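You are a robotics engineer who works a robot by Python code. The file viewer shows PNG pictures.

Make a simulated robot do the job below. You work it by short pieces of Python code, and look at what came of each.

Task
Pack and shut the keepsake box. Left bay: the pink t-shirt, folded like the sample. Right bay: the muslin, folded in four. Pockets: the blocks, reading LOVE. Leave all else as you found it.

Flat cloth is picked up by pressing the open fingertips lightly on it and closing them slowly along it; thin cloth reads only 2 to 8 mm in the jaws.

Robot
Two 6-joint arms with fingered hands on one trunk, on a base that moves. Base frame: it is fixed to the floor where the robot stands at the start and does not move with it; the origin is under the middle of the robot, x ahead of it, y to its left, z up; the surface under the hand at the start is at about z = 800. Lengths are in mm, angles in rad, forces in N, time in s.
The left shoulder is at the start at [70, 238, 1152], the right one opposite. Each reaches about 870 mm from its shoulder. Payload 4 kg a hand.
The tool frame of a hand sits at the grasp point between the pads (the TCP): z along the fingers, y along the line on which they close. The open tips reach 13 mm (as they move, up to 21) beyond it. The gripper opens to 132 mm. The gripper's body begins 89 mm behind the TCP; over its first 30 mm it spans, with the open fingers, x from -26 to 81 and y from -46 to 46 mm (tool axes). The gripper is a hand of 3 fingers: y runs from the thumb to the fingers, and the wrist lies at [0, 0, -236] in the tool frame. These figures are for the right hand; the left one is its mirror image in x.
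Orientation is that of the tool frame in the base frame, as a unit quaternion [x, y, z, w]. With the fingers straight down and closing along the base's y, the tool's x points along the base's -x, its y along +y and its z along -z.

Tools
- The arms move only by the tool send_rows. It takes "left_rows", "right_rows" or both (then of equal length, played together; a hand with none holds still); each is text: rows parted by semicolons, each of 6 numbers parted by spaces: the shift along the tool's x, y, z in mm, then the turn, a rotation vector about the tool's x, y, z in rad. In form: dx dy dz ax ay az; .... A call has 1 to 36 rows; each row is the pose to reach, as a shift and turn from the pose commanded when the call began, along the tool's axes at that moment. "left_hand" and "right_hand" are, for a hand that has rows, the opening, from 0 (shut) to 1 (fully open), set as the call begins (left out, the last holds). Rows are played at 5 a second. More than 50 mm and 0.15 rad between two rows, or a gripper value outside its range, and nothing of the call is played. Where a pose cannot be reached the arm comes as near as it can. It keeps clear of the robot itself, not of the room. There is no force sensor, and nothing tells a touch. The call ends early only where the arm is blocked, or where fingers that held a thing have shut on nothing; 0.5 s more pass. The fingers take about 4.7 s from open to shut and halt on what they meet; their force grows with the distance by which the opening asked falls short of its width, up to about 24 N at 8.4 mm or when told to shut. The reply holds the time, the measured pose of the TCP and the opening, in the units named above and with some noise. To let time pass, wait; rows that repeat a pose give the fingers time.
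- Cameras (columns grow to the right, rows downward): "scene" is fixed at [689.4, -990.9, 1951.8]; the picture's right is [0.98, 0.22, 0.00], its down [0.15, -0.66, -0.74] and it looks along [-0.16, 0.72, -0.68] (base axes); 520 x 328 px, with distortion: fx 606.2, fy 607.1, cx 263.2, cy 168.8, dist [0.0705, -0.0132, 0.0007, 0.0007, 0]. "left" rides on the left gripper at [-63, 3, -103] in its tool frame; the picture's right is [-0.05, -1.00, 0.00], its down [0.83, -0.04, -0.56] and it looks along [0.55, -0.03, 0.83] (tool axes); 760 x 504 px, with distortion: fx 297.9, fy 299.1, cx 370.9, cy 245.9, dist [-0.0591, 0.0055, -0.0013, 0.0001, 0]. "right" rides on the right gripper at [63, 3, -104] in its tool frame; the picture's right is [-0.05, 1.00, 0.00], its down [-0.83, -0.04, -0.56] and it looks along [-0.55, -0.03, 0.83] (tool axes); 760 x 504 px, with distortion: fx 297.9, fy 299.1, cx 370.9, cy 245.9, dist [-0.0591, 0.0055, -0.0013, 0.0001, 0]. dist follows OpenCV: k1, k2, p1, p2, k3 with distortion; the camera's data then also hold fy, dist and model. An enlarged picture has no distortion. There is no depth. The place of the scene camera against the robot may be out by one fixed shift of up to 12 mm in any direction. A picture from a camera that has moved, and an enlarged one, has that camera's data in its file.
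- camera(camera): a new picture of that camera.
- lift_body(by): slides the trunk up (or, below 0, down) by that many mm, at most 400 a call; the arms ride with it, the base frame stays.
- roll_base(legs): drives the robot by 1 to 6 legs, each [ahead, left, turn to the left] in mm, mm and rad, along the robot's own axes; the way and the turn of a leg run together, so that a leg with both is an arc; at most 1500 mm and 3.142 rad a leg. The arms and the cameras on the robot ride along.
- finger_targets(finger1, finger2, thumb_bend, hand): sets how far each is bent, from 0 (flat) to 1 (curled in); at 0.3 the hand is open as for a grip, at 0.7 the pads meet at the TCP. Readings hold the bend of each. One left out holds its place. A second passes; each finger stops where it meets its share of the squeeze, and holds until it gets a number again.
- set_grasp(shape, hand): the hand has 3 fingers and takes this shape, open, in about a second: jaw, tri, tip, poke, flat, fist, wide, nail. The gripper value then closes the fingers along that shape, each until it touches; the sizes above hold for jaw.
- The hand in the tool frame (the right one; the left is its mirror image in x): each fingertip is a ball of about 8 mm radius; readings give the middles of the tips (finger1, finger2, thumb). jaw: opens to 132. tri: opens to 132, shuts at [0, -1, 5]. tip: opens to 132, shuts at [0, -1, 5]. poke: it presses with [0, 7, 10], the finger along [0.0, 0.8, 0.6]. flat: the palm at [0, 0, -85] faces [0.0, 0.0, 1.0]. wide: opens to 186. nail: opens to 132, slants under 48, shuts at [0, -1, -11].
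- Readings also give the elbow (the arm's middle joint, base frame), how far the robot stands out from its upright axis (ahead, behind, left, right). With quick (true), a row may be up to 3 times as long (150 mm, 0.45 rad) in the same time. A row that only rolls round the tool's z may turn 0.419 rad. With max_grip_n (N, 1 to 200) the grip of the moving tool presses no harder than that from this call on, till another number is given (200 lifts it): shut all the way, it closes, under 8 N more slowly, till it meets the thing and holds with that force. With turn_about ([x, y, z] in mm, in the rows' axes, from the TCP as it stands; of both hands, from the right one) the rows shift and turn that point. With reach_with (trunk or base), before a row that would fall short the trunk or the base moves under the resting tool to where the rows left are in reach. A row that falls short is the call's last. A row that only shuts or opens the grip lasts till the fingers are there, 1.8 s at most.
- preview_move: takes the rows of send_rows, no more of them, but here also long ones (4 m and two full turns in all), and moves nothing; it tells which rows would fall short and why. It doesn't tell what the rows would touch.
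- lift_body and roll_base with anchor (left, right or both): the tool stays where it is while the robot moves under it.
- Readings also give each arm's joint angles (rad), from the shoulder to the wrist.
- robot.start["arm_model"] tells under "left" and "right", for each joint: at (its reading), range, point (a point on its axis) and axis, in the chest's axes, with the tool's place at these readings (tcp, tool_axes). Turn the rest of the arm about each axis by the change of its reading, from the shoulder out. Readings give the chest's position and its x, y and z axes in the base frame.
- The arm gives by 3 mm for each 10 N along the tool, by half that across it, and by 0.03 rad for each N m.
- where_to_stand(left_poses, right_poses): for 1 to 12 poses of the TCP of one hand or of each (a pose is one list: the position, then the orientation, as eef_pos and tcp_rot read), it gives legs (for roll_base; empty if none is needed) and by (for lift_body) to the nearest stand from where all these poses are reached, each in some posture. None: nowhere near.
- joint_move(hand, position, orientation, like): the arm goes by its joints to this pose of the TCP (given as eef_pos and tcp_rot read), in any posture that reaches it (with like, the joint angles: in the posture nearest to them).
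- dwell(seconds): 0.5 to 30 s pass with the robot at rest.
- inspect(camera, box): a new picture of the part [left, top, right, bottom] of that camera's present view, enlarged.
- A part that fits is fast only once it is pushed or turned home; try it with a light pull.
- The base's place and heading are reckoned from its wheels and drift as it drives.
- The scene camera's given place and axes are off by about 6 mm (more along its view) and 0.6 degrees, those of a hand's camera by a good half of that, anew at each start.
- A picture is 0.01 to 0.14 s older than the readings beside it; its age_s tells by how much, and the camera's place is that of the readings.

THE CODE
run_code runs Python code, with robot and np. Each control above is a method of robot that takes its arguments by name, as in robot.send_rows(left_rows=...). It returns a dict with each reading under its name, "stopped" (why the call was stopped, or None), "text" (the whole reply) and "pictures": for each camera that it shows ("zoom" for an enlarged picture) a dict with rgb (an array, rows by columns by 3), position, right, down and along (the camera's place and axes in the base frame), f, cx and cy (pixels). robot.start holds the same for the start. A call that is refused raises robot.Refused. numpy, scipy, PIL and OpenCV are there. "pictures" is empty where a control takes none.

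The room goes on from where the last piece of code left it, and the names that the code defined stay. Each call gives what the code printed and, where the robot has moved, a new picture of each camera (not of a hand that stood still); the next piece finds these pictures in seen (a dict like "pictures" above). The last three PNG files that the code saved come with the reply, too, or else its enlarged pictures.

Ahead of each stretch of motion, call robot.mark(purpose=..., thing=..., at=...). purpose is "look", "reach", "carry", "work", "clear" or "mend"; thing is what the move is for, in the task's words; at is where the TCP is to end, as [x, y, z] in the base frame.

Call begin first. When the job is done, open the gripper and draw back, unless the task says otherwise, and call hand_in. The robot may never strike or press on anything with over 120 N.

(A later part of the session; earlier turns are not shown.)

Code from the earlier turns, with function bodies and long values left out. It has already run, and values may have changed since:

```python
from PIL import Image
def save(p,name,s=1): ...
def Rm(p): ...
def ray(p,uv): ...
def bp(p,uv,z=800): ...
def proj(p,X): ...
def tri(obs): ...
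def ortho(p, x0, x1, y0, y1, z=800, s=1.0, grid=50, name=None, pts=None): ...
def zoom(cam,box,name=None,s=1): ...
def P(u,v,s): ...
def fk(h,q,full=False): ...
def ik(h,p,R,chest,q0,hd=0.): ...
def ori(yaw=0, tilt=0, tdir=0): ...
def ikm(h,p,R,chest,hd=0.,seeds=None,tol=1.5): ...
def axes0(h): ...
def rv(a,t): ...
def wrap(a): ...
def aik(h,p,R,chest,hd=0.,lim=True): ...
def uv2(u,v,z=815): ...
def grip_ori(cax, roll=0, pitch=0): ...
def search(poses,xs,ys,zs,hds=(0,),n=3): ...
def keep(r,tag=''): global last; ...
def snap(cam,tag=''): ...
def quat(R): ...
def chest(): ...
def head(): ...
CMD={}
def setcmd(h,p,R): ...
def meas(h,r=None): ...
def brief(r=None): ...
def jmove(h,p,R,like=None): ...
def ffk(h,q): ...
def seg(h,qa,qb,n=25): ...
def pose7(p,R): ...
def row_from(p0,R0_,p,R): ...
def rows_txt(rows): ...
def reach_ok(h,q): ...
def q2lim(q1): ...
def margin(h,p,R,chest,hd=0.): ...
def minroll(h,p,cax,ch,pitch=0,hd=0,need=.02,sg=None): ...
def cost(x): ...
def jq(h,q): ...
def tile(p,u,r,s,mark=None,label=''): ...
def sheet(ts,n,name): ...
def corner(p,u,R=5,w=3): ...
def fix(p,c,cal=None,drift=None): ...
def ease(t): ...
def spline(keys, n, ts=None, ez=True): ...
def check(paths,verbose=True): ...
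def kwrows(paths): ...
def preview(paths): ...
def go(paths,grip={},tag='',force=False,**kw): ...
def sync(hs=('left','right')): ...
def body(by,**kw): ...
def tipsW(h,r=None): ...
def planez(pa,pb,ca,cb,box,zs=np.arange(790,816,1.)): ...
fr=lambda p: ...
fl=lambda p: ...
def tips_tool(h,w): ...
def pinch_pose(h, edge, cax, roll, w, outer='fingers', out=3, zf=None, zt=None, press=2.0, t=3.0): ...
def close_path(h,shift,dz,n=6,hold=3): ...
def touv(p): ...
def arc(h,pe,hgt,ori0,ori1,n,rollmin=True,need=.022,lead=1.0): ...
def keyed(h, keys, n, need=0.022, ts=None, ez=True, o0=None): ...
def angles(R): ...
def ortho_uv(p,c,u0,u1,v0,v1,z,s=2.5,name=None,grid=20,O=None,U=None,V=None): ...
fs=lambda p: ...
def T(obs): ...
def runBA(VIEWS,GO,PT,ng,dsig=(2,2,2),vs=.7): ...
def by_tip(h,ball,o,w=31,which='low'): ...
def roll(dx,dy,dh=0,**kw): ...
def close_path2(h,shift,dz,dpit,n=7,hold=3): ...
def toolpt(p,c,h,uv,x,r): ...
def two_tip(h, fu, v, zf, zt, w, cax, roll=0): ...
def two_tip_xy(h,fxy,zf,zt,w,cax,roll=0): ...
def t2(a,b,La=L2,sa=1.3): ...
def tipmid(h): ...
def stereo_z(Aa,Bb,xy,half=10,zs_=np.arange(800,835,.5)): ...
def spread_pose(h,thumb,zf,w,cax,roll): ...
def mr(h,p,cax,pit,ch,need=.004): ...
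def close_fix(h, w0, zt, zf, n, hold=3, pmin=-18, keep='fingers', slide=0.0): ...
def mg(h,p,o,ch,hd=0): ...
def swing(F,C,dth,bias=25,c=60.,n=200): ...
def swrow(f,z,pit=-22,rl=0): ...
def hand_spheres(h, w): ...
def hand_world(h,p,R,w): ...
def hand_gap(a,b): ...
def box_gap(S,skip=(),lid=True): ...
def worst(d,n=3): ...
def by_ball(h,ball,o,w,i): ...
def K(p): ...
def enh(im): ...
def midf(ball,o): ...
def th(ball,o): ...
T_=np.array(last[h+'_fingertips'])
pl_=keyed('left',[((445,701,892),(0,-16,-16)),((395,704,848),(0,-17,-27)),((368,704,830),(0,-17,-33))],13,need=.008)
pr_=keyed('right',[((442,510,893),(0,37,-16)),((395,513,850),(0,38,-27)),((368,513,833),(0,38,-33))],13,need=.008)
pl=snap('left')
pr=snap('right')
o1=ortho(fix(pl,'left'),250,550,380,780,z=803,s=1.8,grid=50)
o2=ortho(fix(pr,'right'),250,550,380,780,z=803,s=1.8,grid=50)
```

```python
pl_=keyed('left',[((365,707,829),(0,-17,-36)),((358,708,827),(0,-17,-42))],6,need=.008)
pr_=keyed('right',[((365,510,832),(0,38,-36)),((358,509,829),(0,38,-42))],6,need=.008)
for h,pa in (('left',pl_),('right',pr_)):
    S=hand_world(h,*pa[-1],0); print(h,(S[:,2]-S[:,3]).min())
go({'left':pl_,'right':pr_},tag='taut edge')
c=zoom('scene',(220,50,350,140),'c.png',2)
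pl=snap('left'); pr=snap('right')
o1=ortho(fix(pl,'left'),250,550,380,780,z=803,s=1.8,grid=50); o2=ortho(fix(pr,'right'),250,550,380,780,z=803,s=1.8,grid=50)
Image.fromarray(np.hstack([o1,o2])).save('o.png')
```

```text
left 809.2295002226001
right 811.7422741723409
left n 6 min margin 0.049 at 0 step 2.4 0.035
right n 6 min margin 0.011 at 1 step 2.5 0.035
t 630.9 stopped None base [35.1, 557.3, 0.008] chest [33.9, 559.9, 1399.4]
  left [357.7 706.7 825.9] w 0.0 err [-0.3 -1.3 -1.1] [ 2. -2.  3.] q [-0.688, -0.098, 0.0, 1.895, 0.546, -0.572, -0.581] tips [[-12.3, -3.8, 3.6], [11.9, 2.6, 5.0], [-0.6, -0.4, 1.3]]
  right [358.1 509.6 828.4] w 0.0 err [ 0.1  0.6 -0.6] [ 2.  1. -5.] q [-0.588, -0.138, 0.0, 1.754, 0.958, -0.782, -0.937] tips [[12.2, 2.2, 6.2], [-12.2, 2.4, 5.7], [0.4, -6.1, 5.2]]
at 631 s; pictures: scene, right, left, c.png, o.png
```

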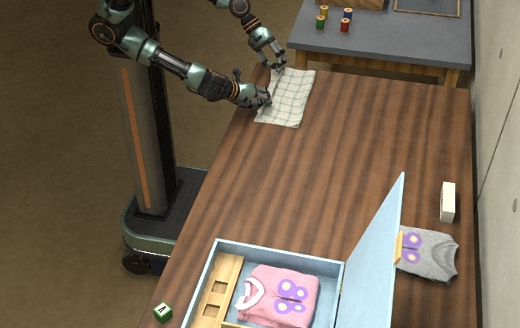

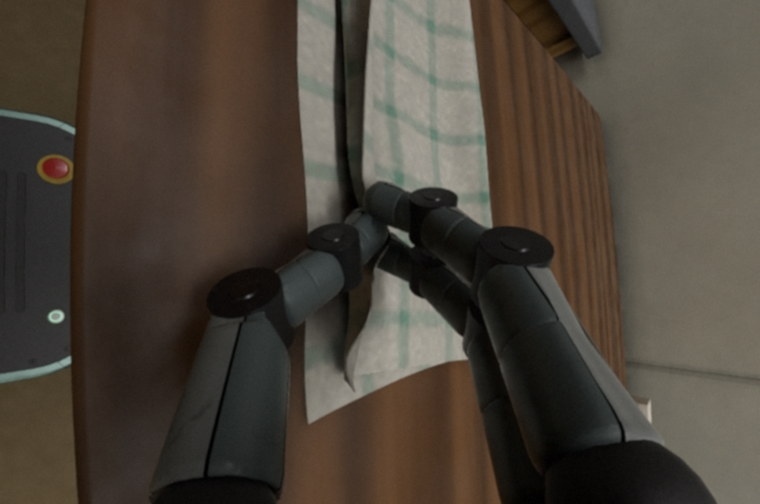

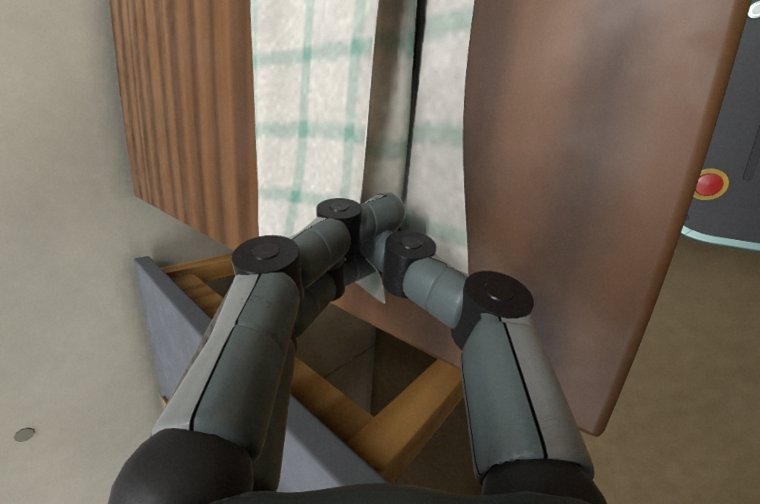

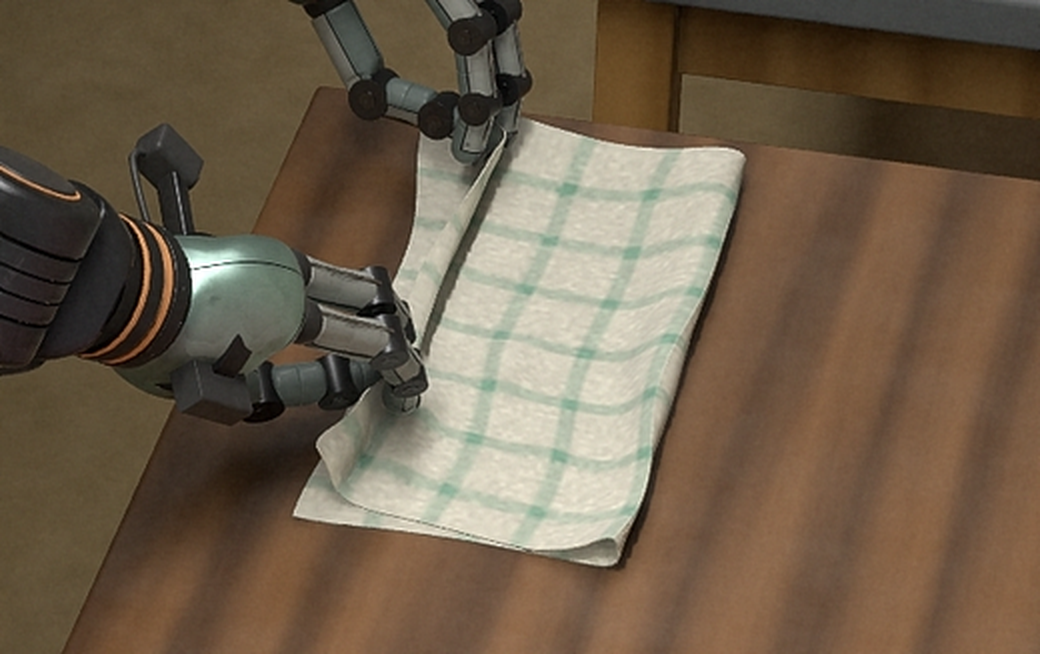

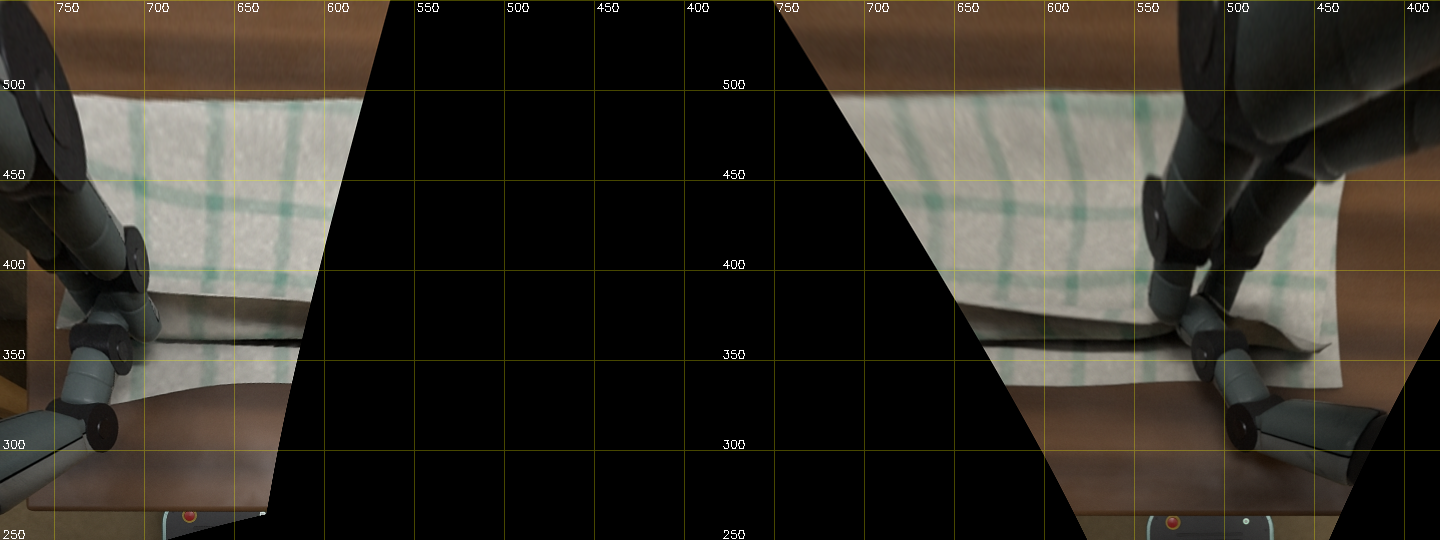

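```python
robot.mark(purpose='clear',thing='muslin',at=[305,707,868])
ts=np.array([0,4,7,10,12.5,16])/16
pl_=keyed('left',[((358,708,827),(0,-17,-27)),((349,708,827),(0,-18,-17)),((330,708,829),(0,-18,-14)),((313,708,838),(0,-18,-12)),((305,707,868),(0,-19,-10))],16,need=.008,ts=ts,ez=False)
pr_=keyed('right',[((358,509,829),(0,38,-27)),((349,509,829),(0,38,-17)),((330,508,831),(0,38,-14)),((313,503,840),(0,37,-12)),((305,490,870),(0,35,-10))],16,need=.008,ts=ts,ez=False)
for h,pa in (('left',pl_),('right',pr_)):
    print([ (tips_tool(h,20)@R.T+p)[:,2].min().round() for p,R in pa])
go({'left':pl_,'right':pr_},{'left':20,'right':20},tag='release top layer')
c=zoom('scene',(220,50,350,140),'c.png',2)
pl=snap('left'); pr=snap('right')
o1=ortho(fix(pl,'left'),250,550,380,780,z=803,s=1.8,grid=50); o2=ortho(fix(pr,'right'),250,550,380,780,z=803,s=1.8,grid=50)
Image.fromarray(np.hstack([o1,o2])).save('o.png')
```

```text
right extra roll [0. 0. 0. 0. 0. 0. 0. 0. 1. 1. 1. 1. 1. 1. 1. 1.]
[np.float64(812.0), np.float64(813.0), np.float64(814.0), np.float64(815.0), np.float64(816.0), np.float64(817.0), np.float64(818.0), np.float64(818.0), np.float64(819.0), np.float64(820.0), np.float64(823.0), np.float64(828.0), np.float64(833.0), np.float64(840.0), np.float64(850.0), np.float64(861.0)]
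[np.float64(814.0), np.float64(815.0), np.float64(816.0), np.float64(817.0), np.float64(818.0), np.float64(819.0), np.float64(820.0), np.float64(821.0), np.float64(822.0), np.float64(823.0), np.float64(826.0), np.float64(830.0), np.float64(835.0), np.float64(843.0), np.float64(852.0), np.float64(862.0)]
left n 16 min margin 0.058 at 3 step 10.8 0.069
right n 16 min margin 0.013 at 2 step 11.7 0.069
t 634.7 stopped None base [35.1, 557.3, 0.008] chest [34.1, 559.9, 1399.3]
  left [305.  705.6 867.2] w 20.3 err [-0.  -1.4 -0.8] [ 2. -7.  7.] q [-0.59, -0.106, 0.0, 2.161, 0.257, -1.419, -0.12] tips [[-12.0, 18.6, 4.0], [11.7, 18.2, 5.0], [0.0, -20.3, 3.5]]
  right [304.8 491.1 868.7] w 21.4 err [-0.2  1.1 -1.3] [ 0.  0. -9.] q [-0.572, -0.138, 0.0, 2.053, 0.532, -1.381, -0.197] tips [[12.5, 18.8, 5.1], [-11.9, 18.3, 4.6], [0.6, -20.2, 4.2]]
at 635 s; pictures: scene, right, left, c.png, o.png
```

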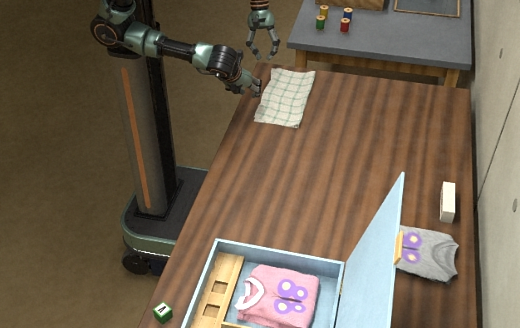

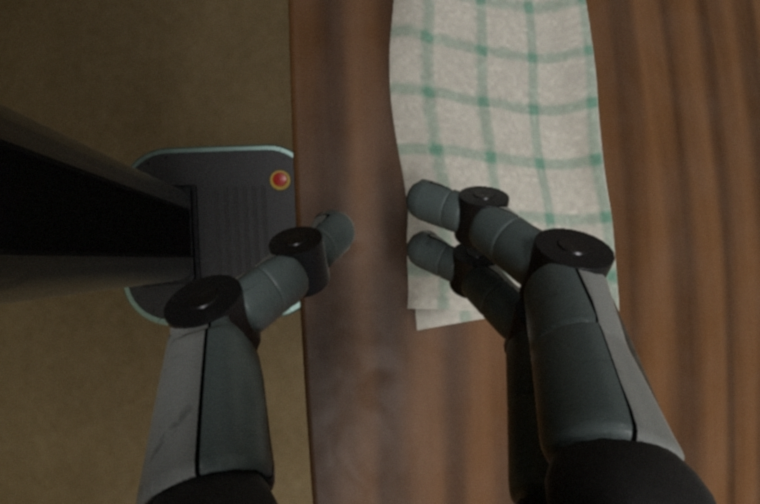

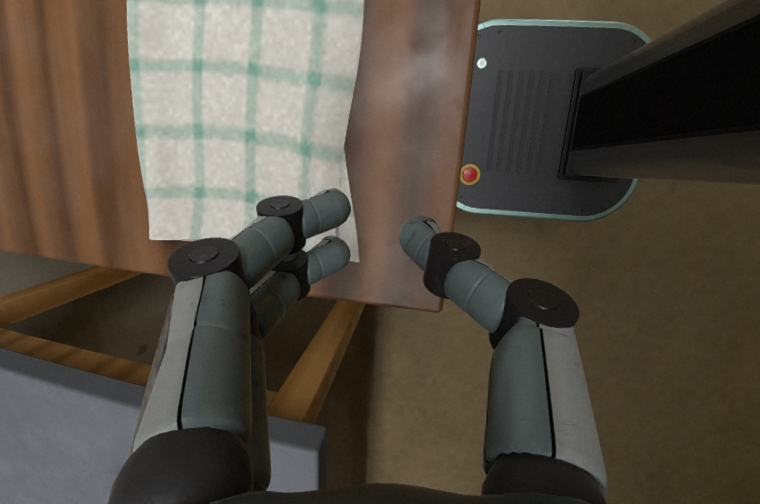

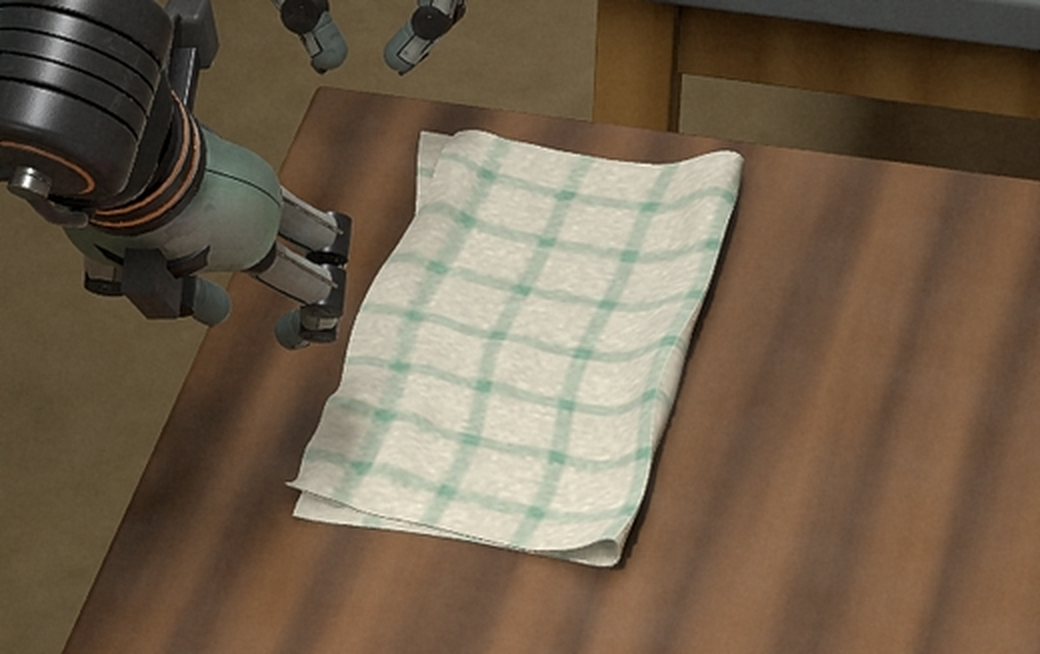

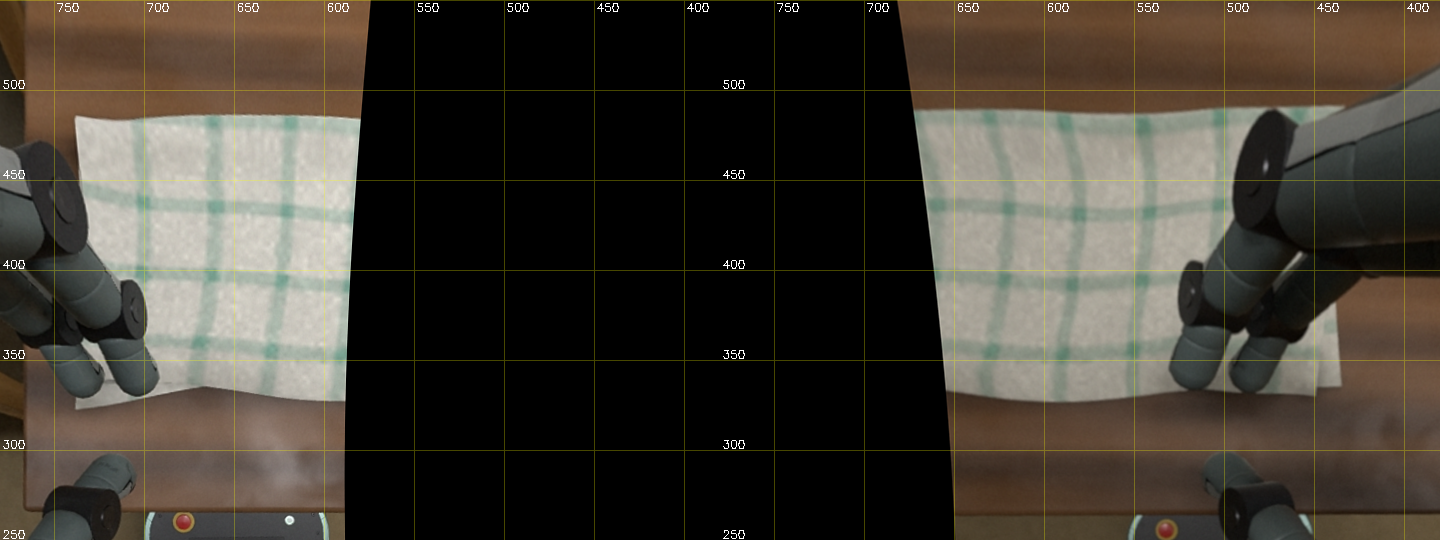

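```python
plf=fix(pl,'left'); prf=fix(pr,'right')
print('plate corner',tri([(plf,(561,178)),(prf,(196,186))]),'button',tri([(plf,(470,174)),(prf,(280,180))]))
X=tri([(plf,(470,174)),(prf,(280,180))])[0]
for uv in [(561,178),(577,69),(460,205),(480,25),(640,180),(572,170),(586,78)]: print(uv,bp(plf,uv,X[2]-10)-[35,557,0])
def solve_pitch(h,cax,roll,w,dz=0):
    T_=tips_tool(h,w); best=None
    for pit in np.arange(-30,30,.25):
        Q=T_@grip_ori(cax,roll,pit).T; e=abs(Q[2,2]-Q[:2,2].min()-dz)
        if best is None or e<best[0]: best=(e,pit)
    return best[1]
def minroll(h,p,cax,ch,hd,pits=(-6,-18),need=.006,mx=56):
    sg=1 if h=='right' else -1
    for k in range(0,mx,2):
        if all(margin(h,np.array(p,float),grip_ori(cax,sg*k,pt),ch,hd)[0]>=need for pt in pits): return k
    return 99
res=[]
for bx in (110,140):
  for by in (20,50,80,110,140):
    for cz in (1330,1380,1430):
      for th_ in range(54,76,2):
        hd=np.radians(th_); ch=np.array([bx,by,cz],float)
        rl=minroll('left',(343,587,814),90,ch,hd); 
        if rl>45: continue
        rr=minroll('right',(473,587,814),90,ch,hd)
        if rr>45: continue
        res.append((max(rl,rr),rl+rr,bx,by,cz,th_,rl,rr))
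res.sort(); print(*res[:25],sep='\n')
```

```text
plate corner (array([-36.07, 675.08, 225.25]), [3.4853941976199465, 3.4853941976199767]) button (array([171.76, 681.42, 234.89]), [0.41295094280845984, 0.4129509428083966])
(561, 178) [-75.01 118.3  224.89]
(577, 69) [ -66.39 -115.79  224.89]
(460, 205) [148.95 200.32 224.89]
(480, 25) [ 152.21 -196.6   224.89]
(640, 180) [-252.26  108.4   224.89]
(572, 170) [-96.07  98.39 224.89]
(586, 78) [-88.66 -98.69 224.89]
(40, 60, 140, 110, 1330, 56, 40, 20)
(42, 56, 140, 80, 1330, 60, 42, 14)
(42, 66, 140, 140, 1330, 54, 42, 24)
(44, 50, 140, 50, 1330, 64, 44, 6)
(44, 56, 140, 110, 1380, 60, 44, 12)
(44, 62, 140, 110, 1330, 58, 44, 18)
(44, 62, 140, 140, 1380, 56, 44, 18)
at 635 s; pictures: none, as the robot has not moved
```

```python
res=[]
for bx in (150,):
  for by in (-20,10,40,70,100,140):
    for cz in (1280,1330,1380,1430,1480):
      row=[]
      for th_ in range(48,82,3):
        hd=np.radians(th_); ch=np.array([bx,by,cz],float)
        rl=minroll('left',(343,587,814),90,ch,hd,pits=(-4,),mx=62); rr=minroll('right',(473,587,814),90,ch,hd,pits=(-4,),mx=62)
        row.append('%2d:%2d/%2d'%(th_,rl,rr))
      print(bx,by,cz,' '.join(row))
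```

```text
150 -20 1280 48: 0/99 51: 0/99 54: 0/99 57: 0/99 60: 0/99 63: 0/99 66: 0/99 69:20/99 72:28/99 75:36/ 0 78:42/ 0 81:46/ 0
150 -20 1330 48: 0/99 51: 0/99 54: 0/99 57: 0/99 60: 0/99 63: 0/99 66: 4/99 69: 8/99 72:14/99 75:22/99 78:99/99 81:99/ 0
150 -20 1380 48: 0/99 51: 0/99 54: 0/99 57: 0/99 60: 4/99 63:10/99 66:16/99 69:26/99 72:99/99 75:99/99 78:99/99 81:99/99
150 -20 1430 48: 0/99 51: 2/99 54: 8/99 57:14/99 60:24/99 63:99/99 66:99/99 69:99/99 72:99/99 75:99/99 78:99/99 81:99/99
150 -20 1480 48:18/99 51:99/99 54:99/99 57:99/99 60:99/99 63:99/99 66:99/99 69:99/99 72:99/99 75:99/99 78:99/99 81:99/99
150 10 1280 48: 0/99 51: 0/99 54: 0/99 57: 0/99 60: 6/99 63:18/99 66:26/99 69:34/ 0 72:42/ 0 75:50/ 0 78:56/ 0 81:60/ 0
150 10 1330 48: 0/99 51: 0/99 54: 0/99 57: 0/99 60: 0/99 63:12/99 66:22/99 69:30/99 72:38/99 75:44/ 0 78:48/ 0 81:50/ 0
150 10 1380 48: 0/99 51: 0/99 54: 0/99 57: 0/99 60: 0/99 63: 0/99 66: 6/99 69:20/99 72:26/99 75:28/99 78:99/99 81:99/ 0
150 10 1430 48: 0/99 51: 0/99 54: 0/99 57: 4/99 60: 8/99 63:14/99 66:26/99 69:99/99 72:99/99 75:99/99 78:99/99 81:99/99
150 10 1480 48: 4/99 51:10/99 54:18/99 57:99/99 60:99/99 63:99/99 66:99/99 69:99/99 72:99/99 75:99/99 78:99/99 81:99/99
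150 40 1280 48: 0/99 51: 0/99 54: 0/99 57:12/99 60:22/99 63:30/ 2 66:38/ 0 69:46/ 0 72:52/ 0 75:60/ 0 78:99/ 0 81:99/ 0
150 40 1330 48: 0/99 51: 0/99 54: 0/99 57: 8/99 60:18/99 63:26/99 66:34/ 0 69:42/ 0 72:48/ 0 75:54/ 0 78:60/ 0 81:99/ 0
150 40 1380 48: 0/99 51: 0/99 54: 0/99 57: 0/99 60:12/99 63:22/99 66:30/99 69:36/99 72:42/99 75:46/ 0 78:48/ 0 81:99/ 0
150 40 1430 48: 0/99 51: 0/99 54: 0/99 57: 0/99 60: 0/99 63: 4/99 66:16/99 69:24/99 72:28/99 75:99/99 78:99/99 81:99/ 0
150 40 1480 48: 0/99 51: 2/99 54: 6/99 57:12/99 60:20/99 63:99/99 66:99/99 69:99/99 72:99/99 75:99/99 78:99/99 81:99/99
150 70 1280 48: 0/99 51: 6/99 54:16/99 57:22/12 60:30/12 63:38/ 8 66:46/ 4 69:54/ 0 72:99/ 0 75:99/ 0 78:99/ 0 81:99/ 0
150 70 1330 48: 0/99 51: 2/99 54:12/99 57:20/99 60:28/99 63:36/ 4 66:42/ 2 69:50/ 0 72:58/ 0 75:99/ 0 78:99/ 0 81:99/ 0
150 70 1380 48: 0/99 51: 0/99 54: 8/99 57:18/99 60:26/99 63:32/99 66:40/ 0 69:46/ 0 72:52/ 0 75:56/ 0 78:58/ 0 81:99/ 0
150 70 1430 48: 0/99 51: 0/99 54: 0/99 57:12/99 60:20/99 63:28/99 66:34/99 69:38/99 72:42/99 75:44/ 0 78:99/ 0 81:99/ 0
150 70 1480 48: 0/99 51: 0/99 54: 0/99 57: 2/99 60: 8/99 63:14/99 66:22/99 69:99/99 72:99/99 75:99/99 78:99/99 81:99/99
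150 100 1280 48: 8/99 51:16/99 54:22/20 57:30/18 60:38/16 63:44/12 66:52/ 8 69:60/ 4 72:99/ 0 75:99/ 0 78:99/ 0 81:99/ 0
150 100 1330 48: 4/99 51:14/99 54:20/99 57:28/14 60:34/12 63:42/10 66:48/ 6 69:56/ 2 72:99/ 0 75:99/ 0 78:99/ 0 81:99/ 0
150 100 1380 48: 2/99 51:10/99 54:18/99 57:26/99 60:32/ 6 63:38/ 4 66:46/ 2 69:52/ 0 72:60/ 0 75:99/ 0 78:99/ 0 81:99/ 0
150 100 1430 48: 0/99 51: 6/99 54:14/99 57:22/99 60:28/99 63:36/99 66:42/99 69:48/ 0 72:52/ 0 75:54/ 0 78:99/ 0 81:99/ 0
150 100 1480 48: 0/99 51: 0/99 54: 8/99 57:16/99 60:24/99 63:30/99 66:34/99 69:38/99 72:99/99 75:99/99 78:99/ 0 81:99/ 0
150 140 1280 48:20/99 51:26/30 54:32/26 57:40/24 60:46/20 63:52/16 66:60/10 69:99/ 6 72:99/ 2 75:99/ 0 78:99/ 0 81:99/ 0
150 140 1330 48:18/99 51:24/99 54:30/22 57:36/20 60:44/18 63:50/14 66:56/ 8 69:99/ 4 72:99/ 0 75:99/ 0 78:99/ 0 81:99/ 0
150 140 1380 48:14/99 51:22/99 54:28/99 57:34/16 60:40/14 63:46/10 66:52/ 6 69:60/ 2 72:99/ 0 75:99/ 0 78:99/ 0 81:99/ 0
150 140 1430 48:10/99 51:18/99 54:24/99 57:30/99 60:36/ 6 63:42/ 6 66:48/ 2 69:56/ 0 72:99/ 0 75:99/ 0 78:99/ 0 81:99/ 0
150 140 1480 48: 6/99 51:14/99 54:20/99 57:28/99 60:34/99 63:40/99 66:44/99 69:50/ 0 72:99/ 0 75:99/ 0 78:99/ 0 81:99/ 0
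at 635 s; pictures: none, as the robot has not moved
```

```python
M1=np.array([349,587,814.]); M2=np.array([472,586,814.])
for bx,by,cz in [(150,80,1360),(150,95,1380),(150,110,1399),(150,120,1399),(135,110,1380),(135,125,1399),(150,60,1330)]:
    row=[]
    for th_ in range(44,68,2):
        hd=np.radians(th_); ch=np.array([bx,by,cz],float)
        rl=minroll('left',M1,90,ch,hd,pits=(-3,),mx=62); rr=minroll('right',M2,90,ch,hd,pits=(-3,),mx=62,need=.012); rr2=minroll('right',M2+[0,0,30],90,ch,hd,pits=(-3,),mx=62)
        row.append('%2d:%2d/%2d(%2d)'%(th_,rl,rr,rr2))
    print(bx,by,cz,' '.join(row))
```

```text
150 80 1360 44: 0/99(99) 46: 0/99(99) 48: 0/99(99) 50: 0/99(99) 52: 8/99(99) 54:14/99(99) 56:20/99(99) 58:24/99(99) 60:30/99( 8) 62:34/ 4( 6) 64:38/ 2( 6) 66:44/ 0( 2)
150 95 1380 44: 0/99(99) 46: 0/99(99) 48: 0/99(99) 50: 6/99(99) 52:12/99(99) 54:18/99(99) 56:22/99(99) 58:26/99(99) 60:32/99(10) 62:36/ 4( 8) 64:40/ 4( 6) 66:46/ 2( 4)
150 110 1399 44: 0/99(99) 46: 0/99(99) 48: 4/99(99) 50:10/99(99) 52:14/99(99) 54:20/99(99) 56:24/99(99) 58:30/99(10) 60:34/99(10) 62:38/ 4( 8) 64:42/ 4( 6) 66:46/ 2( 4)
150 120 1399 44: 0/99(99) 46: 0/99(99) 48: 6/99(99) 50:12/99(99) 52:18/99(99) 54:22/99(99) 56:26/99(99) 58:32/99(12) 60:36/ 8(12) 62:40/ 8(10) 64:44/ 6( 8) 66:48/ 4( 6)
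135 110 1380 44: 0/99(99) 46: 2/99(99) 48: 8/99(99) 50:14/99(99) 52:20/99(99) 54:24/99(99) 56:30/99(10) 58:34/99(10) 60:38/ 6( 8) 62:42/ 4( 6) 64:48/ 2( 4) 66:52/ 0( 2)
135 125 1399 44: 0/99(99) 46: 6/99(99) 48:12/99(99) 50:18/99(99) 52:22/99(99) 54:26/99(99) 56:32/99(12) 58:36/99(10) 60:40/ 6( 8) 62:44/ 4( 8) 64:50/ 2( 4) 66:54/ 0( 2)
150 60 1330 44: 0/99(99) 46: 0/99(99) 48: 0/99(99) 50: 0/99(99) 52: 0/99(99) 54: 8/99(99) 56:14/99(99) 58:20/99(99) 60:26/99( 6) 62:32/99( 6) 64:36/ 2( 4) 66:42/ 0( 2)
at 635 s; pictures: none, as the robot has not moved
```

```python
def leg_to(x,y,hd):
    b=np.array(last['robot x, y, heading'],float); dth=hd-b[2]
    d=rv((0,0,1),-b[2])[:2,:2]@(np.array([x,y])-b[:2])
    k=1 if abs(dth)<1e-6 else dth/(2*np.sin(dth/2))
    v=k*rv((0,0,1),-dth/2)[:2,:2]@d
    return float(v[0]),float(v[1]),float(dth)
lg=leg_to(150,90,np.radians(51)); print(lg)
robot.mark(purpose='reach',thing='muslin',at=[349,587,814])
roll(*lg)
sc=snap('scene'); save(sc,'sc.png',2)
```

```text
(-102.65091984868562, -486.4698802894828, 0.8821179185171081)
t 637.8 stopped None base [147.5, 89.2, 0.891] chest [147.6, 90.3, 1399.4]
  left [207.3 391.7 866.6] w 20.3 err [0. 0. 0.] [0. 0. 0.] q [-0.588, -0.106, 0.0, 2.159, 0.257, -1.419, -0.12] tips [[-12.0, 18.6, 4.0], [11.7, 18.2, 5.0], [0.0, -20.3, 3.5]]
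  right [372.8 255.4 869.1] w 21.4 err [0. 0. 0.] [0. 0. 0.] q [-0.572, -0.138, 0.0, 2.054, 0.534, -1.382, -0.197] tips [[12.5, 18.8, 5.1], [-11.9, 18.3, 4.6], [0.6, -20.2, 4.2]]
at 638 s; pictures: scene, right, left, sc.png
```

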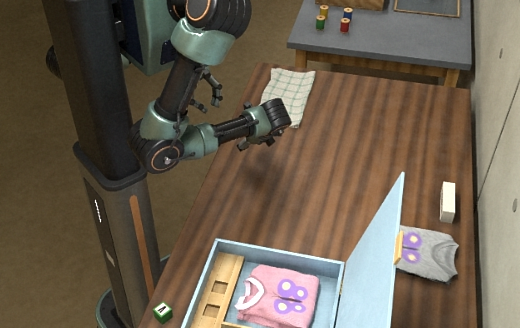

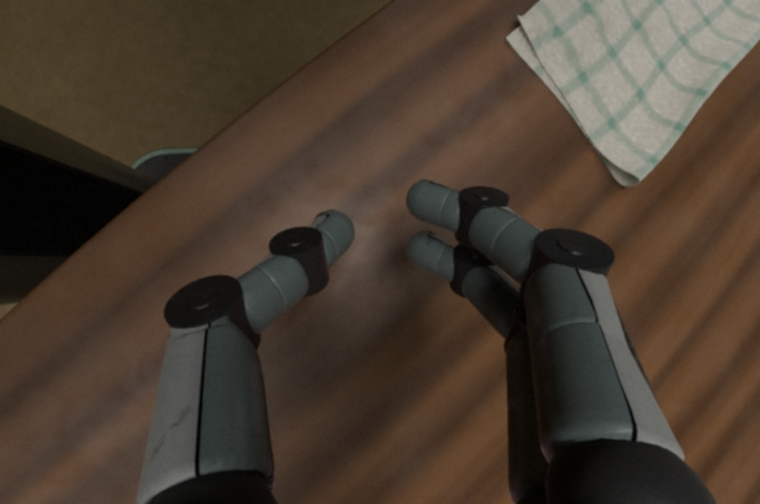

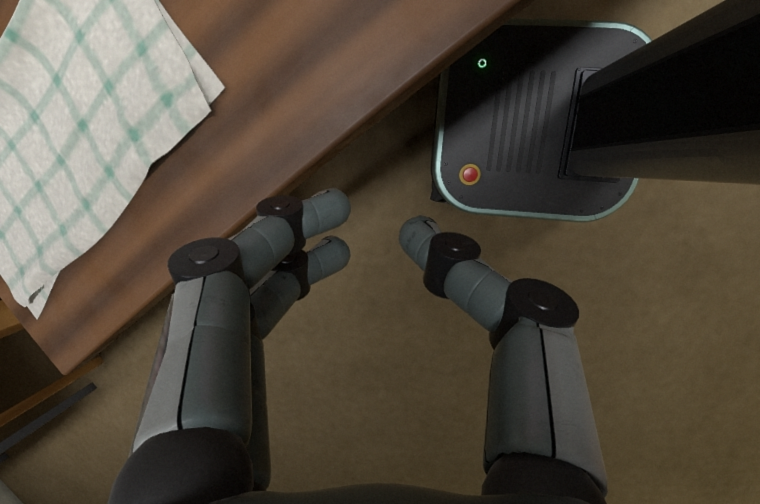

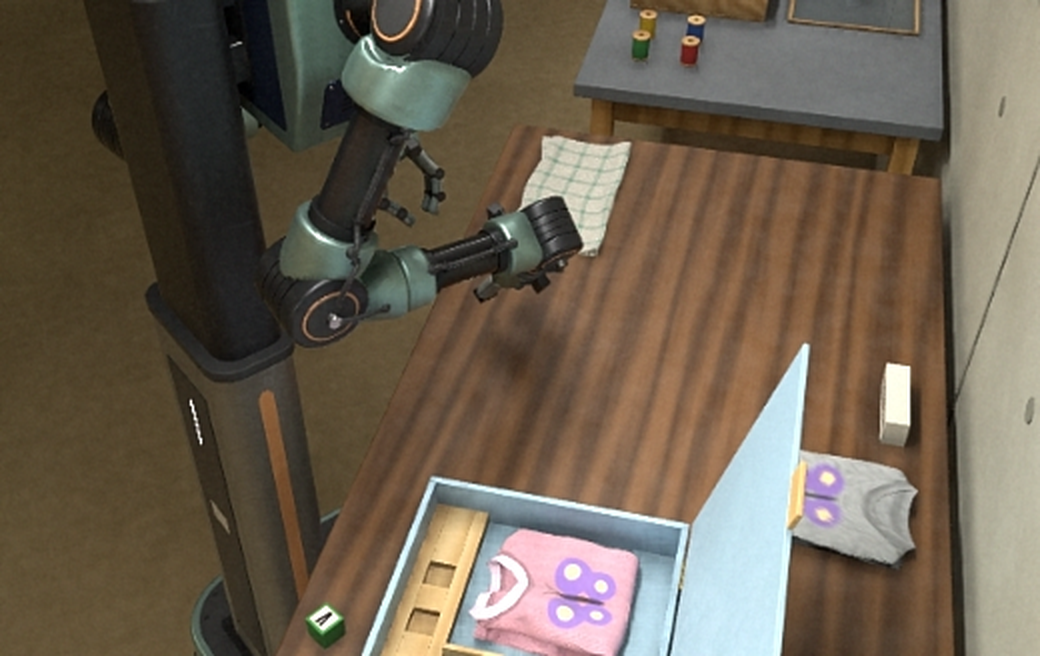

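```python
print(angles(CMD['left'][1]),angles(CMD['right'][1]))
pl_=keyed('left',[((280,490,895),(70,-17,-7)),((349,587,898),(90,-14,-3))],11,need=.01)
pr_=keyed('right',[((462,370,898),(65,20,-7)),((548,482,900),(79,10,-3))],11,need=.01)
go({'left':pl_,'right':pr_},{'left':32,'right':32},tag='over M1')
body(-35)
pl=snap('left'); pr=snap('right')
o1=ortho(fix(pl,'left'),280,560,400,780,z=803,s=1.9,grid=50); o2=ortho(fix(pr,'right'),280,560,400,780,z=803,s=1.9,grid=50)
Image.fromarray(np.hstack([o1,o2])).save('o.png')
```

```text
[ 51.   -19.04 -10.36] [ 50.2   35.99 -10.04]
left extra roll [0. 0. 1. 1. 1. 1. 1. 1. 0. 0. 0.]
right extra roll [ 2.  4.  6.  8. 10. 12. 13. 12. 10.  7.  5.]
left n 11 min margin 0.02 at 6 step 29.4 0.087
right n 11 min margin 0.015 at 10 step 34.9 0.085
t 641.0 stopped None base [147.6, 89.0, 0.891] chest [150.9, 91.5, 1399.4]
  left [348.9 587.3 898.1] w 31.6 err [-0.1  0.3  0.1] [0. 2. 0.] q [0.166, -0.134, 0.0, 1.618, 0.021, -1.587, 0.682] tips [[-12.8, 23.9, 5.1], [11.2, 24.0, 4.9], [0.5, -24.8, 3.5]]
  right [548.9 481.7 899.6] w 32.4 err [ 0.9 -0.3 -0.4] [ 1.  3. -1.] q [0.548, -0.222, 0.0, 1.044, 0.079, -1.648, -0.365] tips [[13.0, 23.8, 5.3], [-11.9, 24.9, 5.2], [-0.2, -24.9, 4.1]]
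t 642.1 stopped None base [147.6, 89.0, 0.891] chest [150.5, 91.0, 1364.8]
  left [349.3 586.2 863.2] w 31.6 err [0. 0. 0.] [0. 0. 0.] q [0.164, -0.138, 0.0, 1.618, 0.019, -1.585, 0.682] tips [[-12.8, 23.9, 5.1], [11.2, 24.0, 4.9], [0.5, -24.8, 3.5]]
  right [548.9 481.2 865.1] w 32.4 err [0. 0. 0.] [0. 0. 0.] q [0.548, -0.22, 0.0, 1.044, 0.079, -1.648, -0.365] tips [[13.0, 23.8, 5.3], [-11.9, 24.9, 5.2], [-0.2, -24.9, 4.1]]
at 642 s; pictures: scene, right, left, o.png
```

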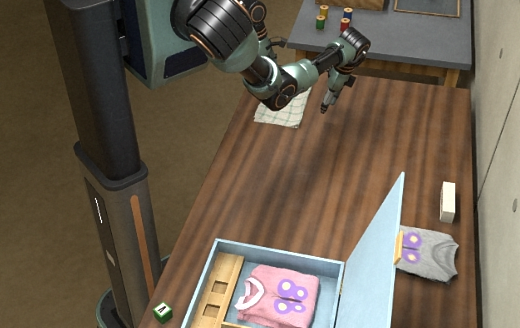

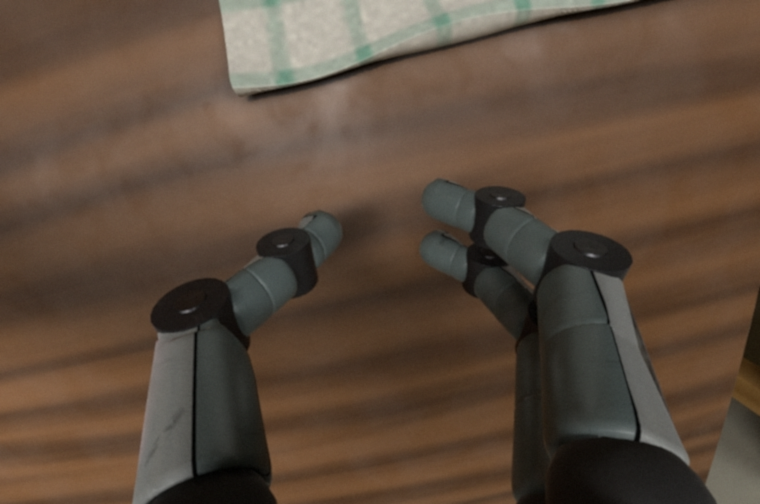

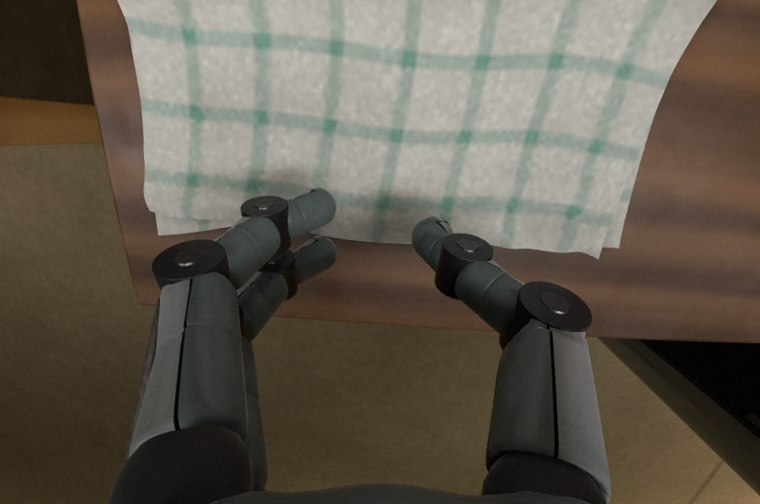

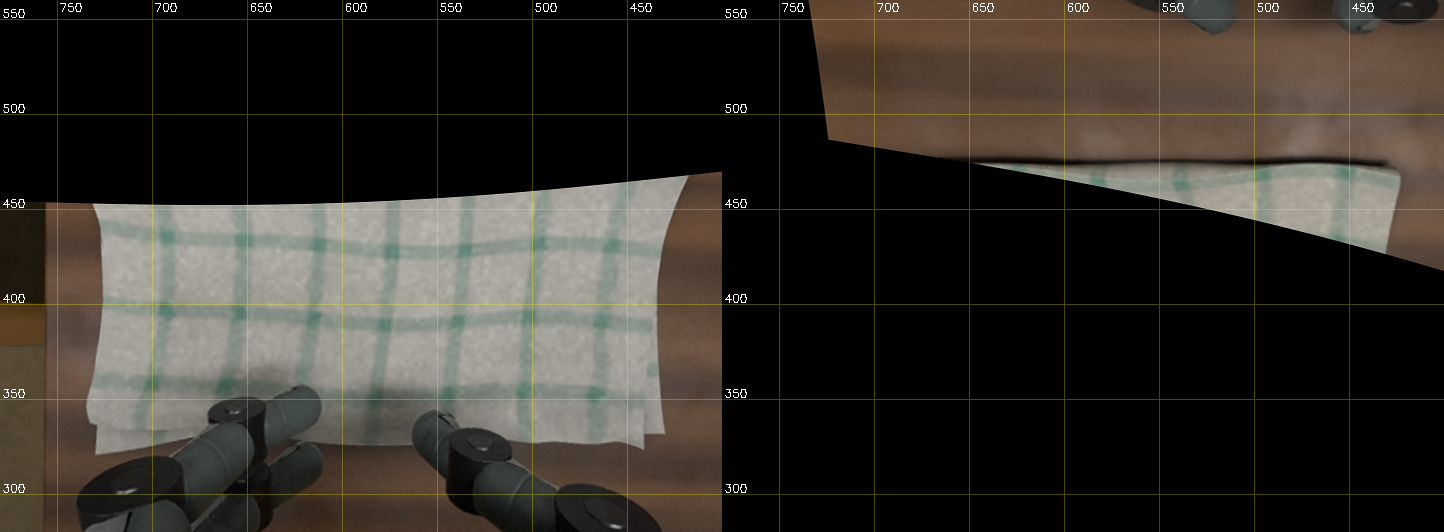

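```python
h='left'; w=32
rl=minroll(h,(348,582,814),90,chest(),head(),pits=(-3,-8),need=.008); print(rl)
def astride(h,xy,cax,roll,w,zt,zf):
    # the middle between the thumb and the two fingers stands over xy
    T_=tips_tool(h,w); best=None
    for pit in np.arange(-18,18,.1):
        R=grip_ori(cax,roll,pit); Q=T_@R.T; e=abs(Q[:2,2].min()-Q[2,2]-(zf-zt))
        if best is None or e<best[0]: best=(e,pit,R,Q)
    _,pit,R,Q=best; m=(Q[:2].mean(0)+Q[2])/2
    p=np.array([xy[0]-m[0],xy[1]-m[1],(zf-Q[:2,2].min()+zt-Q[2,2])/2]); return p,R,(cax,roll,pit)
p,R,o=astride(h,(348,582.5),90,-max(rl,5),w,806.5,807.2); print(p,o,tips_tool(h,w)@R.T+p)
robot.mark(purpose='reach',thing='muslin',at=p.tolist())
go({h:keyed(h,[(p+[0,0,12],o),(p,o)],7,need=.006,ts=[0,.6,1])},tag='on M1')
print(tipsW(h))
```

```text
16
[346.76 582.73 812.86] (90, -16, np.float64(-5.499999999999822)) [[359.65 606.96 813.79]
 [336.58 607.59 807.2 ]
 [347.89 557.73 806.5 ]]
left n 7 min margin 0.031 at 0 step 11.4 0.019
t 643.9 stopped None base [147.6, 88.9, 0.891] chest [149.8, 89.5, 1365.0]
  left [346.7 582.4 816.6] w 32.4 err [-0.06 -0.33  3.74] [-2. -2.  5.] q [0.106, -0.124, 0.0, 1.531, 0.04, -1.388, 0.661] tips [[-12.8, 23.9, 5.1], [11.2, 24.0, 4.9], [0.1, -24.1, 4.1]]
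  right [548.9 480.5 865. ] w 32.4 err [ 0.  -0.7 -0.1] [-0.  0. -2.] q [0.552, -0.22, 0.0, 1.035, 0.08, -1.642, -0.365] tips [[13.0, 23.8, 5.3], [-11.9, 24.9, 5.2], [-0.2, -24.9, 4.1]]
[[360.29 606.39 817.51]
 [337.17 606.98 811.07]
 [347.87 558.79 810.38]]
at 644 s; pictures: scene, left
```

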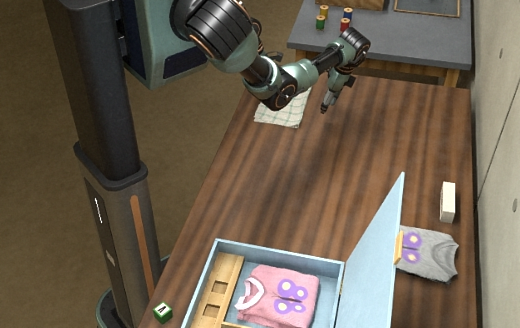

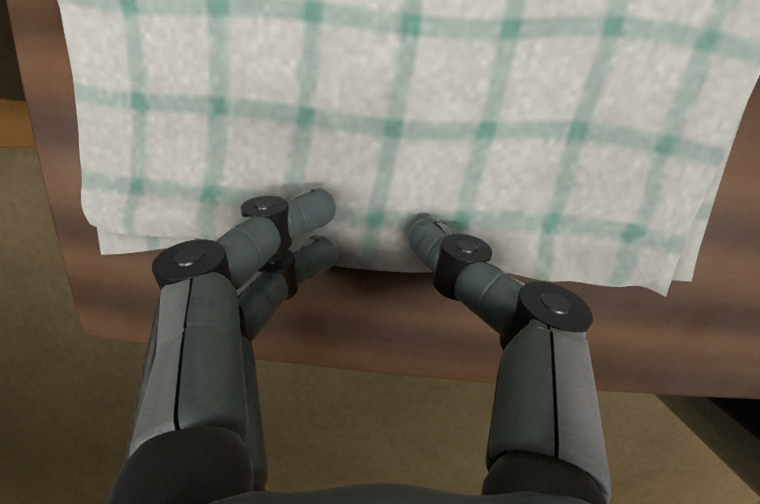

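```python
def close_sym(h,xy,cax,roll,w0,zt,zf,n=7,hold=3):
    out=[]
    for i in range(n+hold):
        f=min(1,(i+1)/n); w=w0*(1-f)-2*f
        p,R,o=astride(h,xy,cax,roll,w,zt,zf); out.append((p,R))
    return out
path=close_sym('left',(348,582.5),90,-16,32,806.8,807.6)
print([np.round(angles(R)[2],1) for p,R in path])
robot.mark(purpose='work',thing='muslin',at=path[-1][0].tolist())
go({'left':path},{'left':0},tag='pinch M1')
T_=np.array(last['left_fingertips']); print(tipsW('left'),'gap',T_[:2,1].mean()-T_[2,1])
a=zoom('left',(250,80,510,340),'a.png')
```

```text
[np.float64(-6.2), np.float64(-7.0), np.float64(-7.9), np.float64(-9.2), np.float64(-10.9), np.float64(-13.4), np.float64(-17.4), np.float64(-17.4), np.float64(-17.4), np.float64(-17.4)]
left n 10 min margin -0.055 at 6 step 0.4 0.07
left hand would fall short: row 7, 8, 9, 10 (row 7: the arm would meet the robot's body; short by 0.0 mm and 0.105 rad; the last pose is in reach with the trunk moved by 100.0 mm; with reach_with the robot looks for a place from which the rows are in reach)
left fingertips at the last pose, as now bent (base frame): [[359.0, 605.0, 819.0], [336.0, 607.0, 813.0], [347.0, 560.0, 803.0]]
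Traceback (most recent call last):
  File "code239", line 10, in <module>
    go({'left':path},{'left':0},tag='pinch M1')
    ~~^^^^^^^^^^^^^^^^^^^^^^^^^^^^^^^^^^^^^^^^^
  File "code30", line 34, in go
    if not preview(paths) and not force: raise RuntimeError('falls short')
                                         ^^^^^^^^^^^^^^^^^^^^^^^^^^^^^^^^^
RuntimeError: falls short
at 644 s; pictures: scene
```

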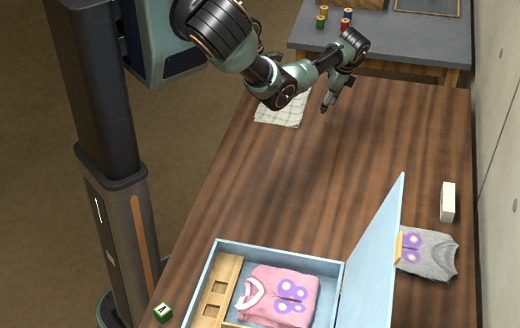

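```python
def close_sym(h,xy,cax,roll,w0,zt,zf,n=7,hold=3,pmin=-18):
    out=[]
    for i in range(n+hold):
        f=min(1,(i+1)/n); w=w0*(1-f)-2*f
        p,R,o=astride(h,xy,cax,roll,w,zt,zf)
        if o[2]<pmin:
            R=grip_ori(cax,roll,pmin); Q=tips_tool(h,w)@R.T; m=(Q[:2].mean(0)+Q[2])/2
            p=np.array([xy[0]-m[0],xy[1]-m[1],zf-Q[:2,2].min()])
        out.append((p,R))
    return out
path=close_sym('left',(348,582.5),90,-16,32,806.8,807.6,pmin=-8.8)
go({'left':path},{'left':0},tag='pinch M1')
T_=np.array(last['left_fingertips']); print(tipsW('left'),'gap',T_[:2,1].mean()-T_[2,1])
a=zoom('left',(250,80,510,340),'a.png')
```

```text
left n 10 min margin 0.015 at 5 step 0.4 0.016
t 646.3 stopped None base [147.6, 89.0, 0.891] chest [150.0, 90.7, 1364.8]
  left [346.8 585.4 818.1] w 0.0 err [0.04 2.92 3.68] [10.  1.  1.] q [0.075, -0.154, 0.0, 1.564, -0.035, -1.339, 0.646] tips [[-11.5, -1.5, 4.9], [12.2, 6.9, 6.5], [0.5, -2.8, 4.2]]
  right [549.  481.4 864.7] w 32.4 err [ 0.1  0.2 -0.4] [-0.  0. -2.] q [0.552, -0.22, 0.0, 1.037, 0.08, -1.644, -0.365] tips [[13.0, 23.8, 5.3], [-11.9, 24.9, 5.2], [-0.2, -24.9, 4.1]]
[[359.2  584.18 816.32]
 [336.85 593.77 809.76]
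 [347.47 583.32 813.52]] gap 5.5
at 647 s; pictures: scene, left, a.png
```

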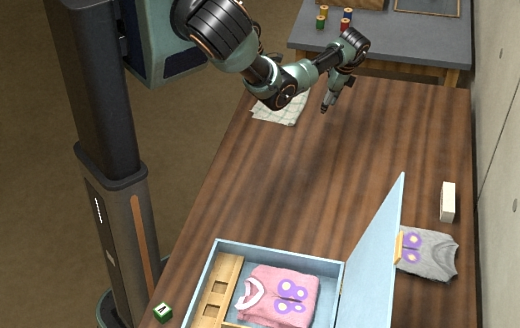

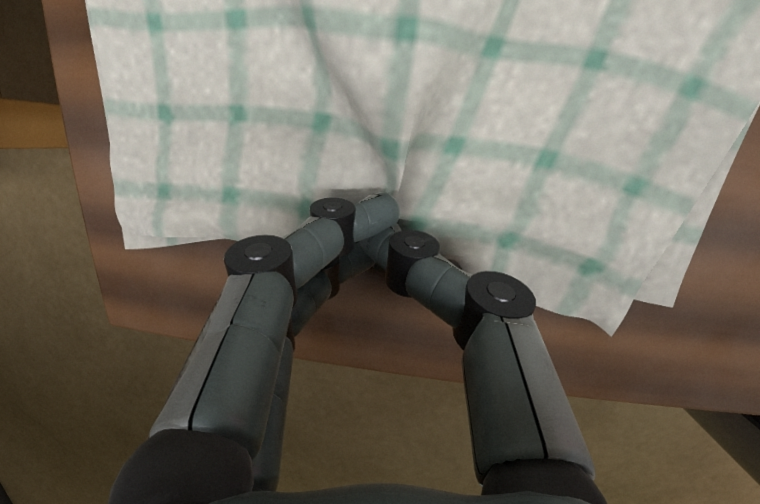

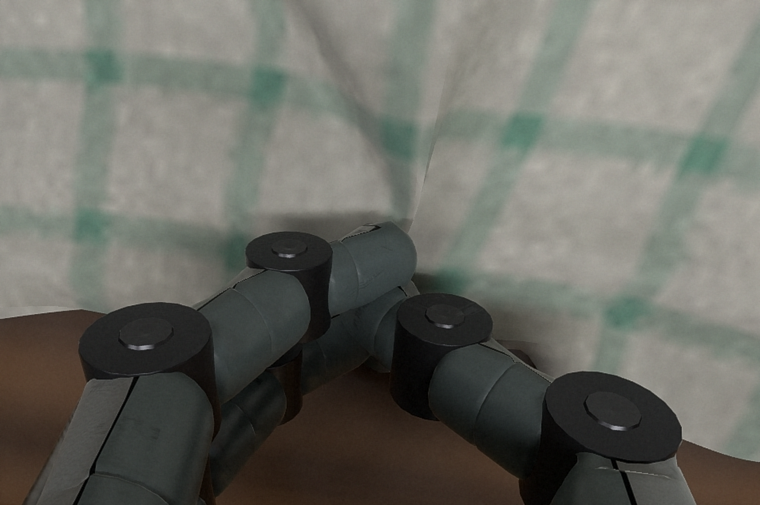

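```python
pl_=keyed('left',[((346,584,826),(90,-23,-5)),((345,583,834),(90,-36,0))],6,need=.008)
go({'left':pl_},tag='lean M1')
T_=np.array(last['left_fingertips']); print(tipsW('left'),'gap',T_[:2,1].mean()-T_[2,1])
a=zoom('left',(230,120,530,380),'a.png')
c=zoom('scene',(230,60,340,135),'c.png',2)
```

```text
left n 6 min margin 0.033 at 0 step 5.0 0.088
t 648.3 stopped None base [147.6, 89.0, 0.891] chest [150.1, 91.3, 1364.8]
  left [344.  584.  833.6] w 0.0 err [-1.   1.  -0.4] [1. 4. 4.] q [0.01, 0.079, 0.0, 1.595, 0.583, -1.22, 0.599] tips [[-12.5, -2.3, 2.5], [12.3, -6.6, 2.4], [0.2, 2.6, 0.8]]
  right [548.9 481.5 864.7] w 32.4 err [ 0.   0.3 -0.4] [-0.  0. -2.] q [0.55, -0.22, 0.0, 1.04, 0.08, -1.644, -0.365] tips [[13.0, 23.8, 5.3], [-11.9, 24.9, 5.2], [-0.2, -24.9, 4.1]]
[[355.62 581.75 838.87]
 [335.45 577.37 824.46]
 [344.29 586.6  832.84]] gap -7.049999999999999
at 650 s; pictures: scene, left, a.png, c.png
```

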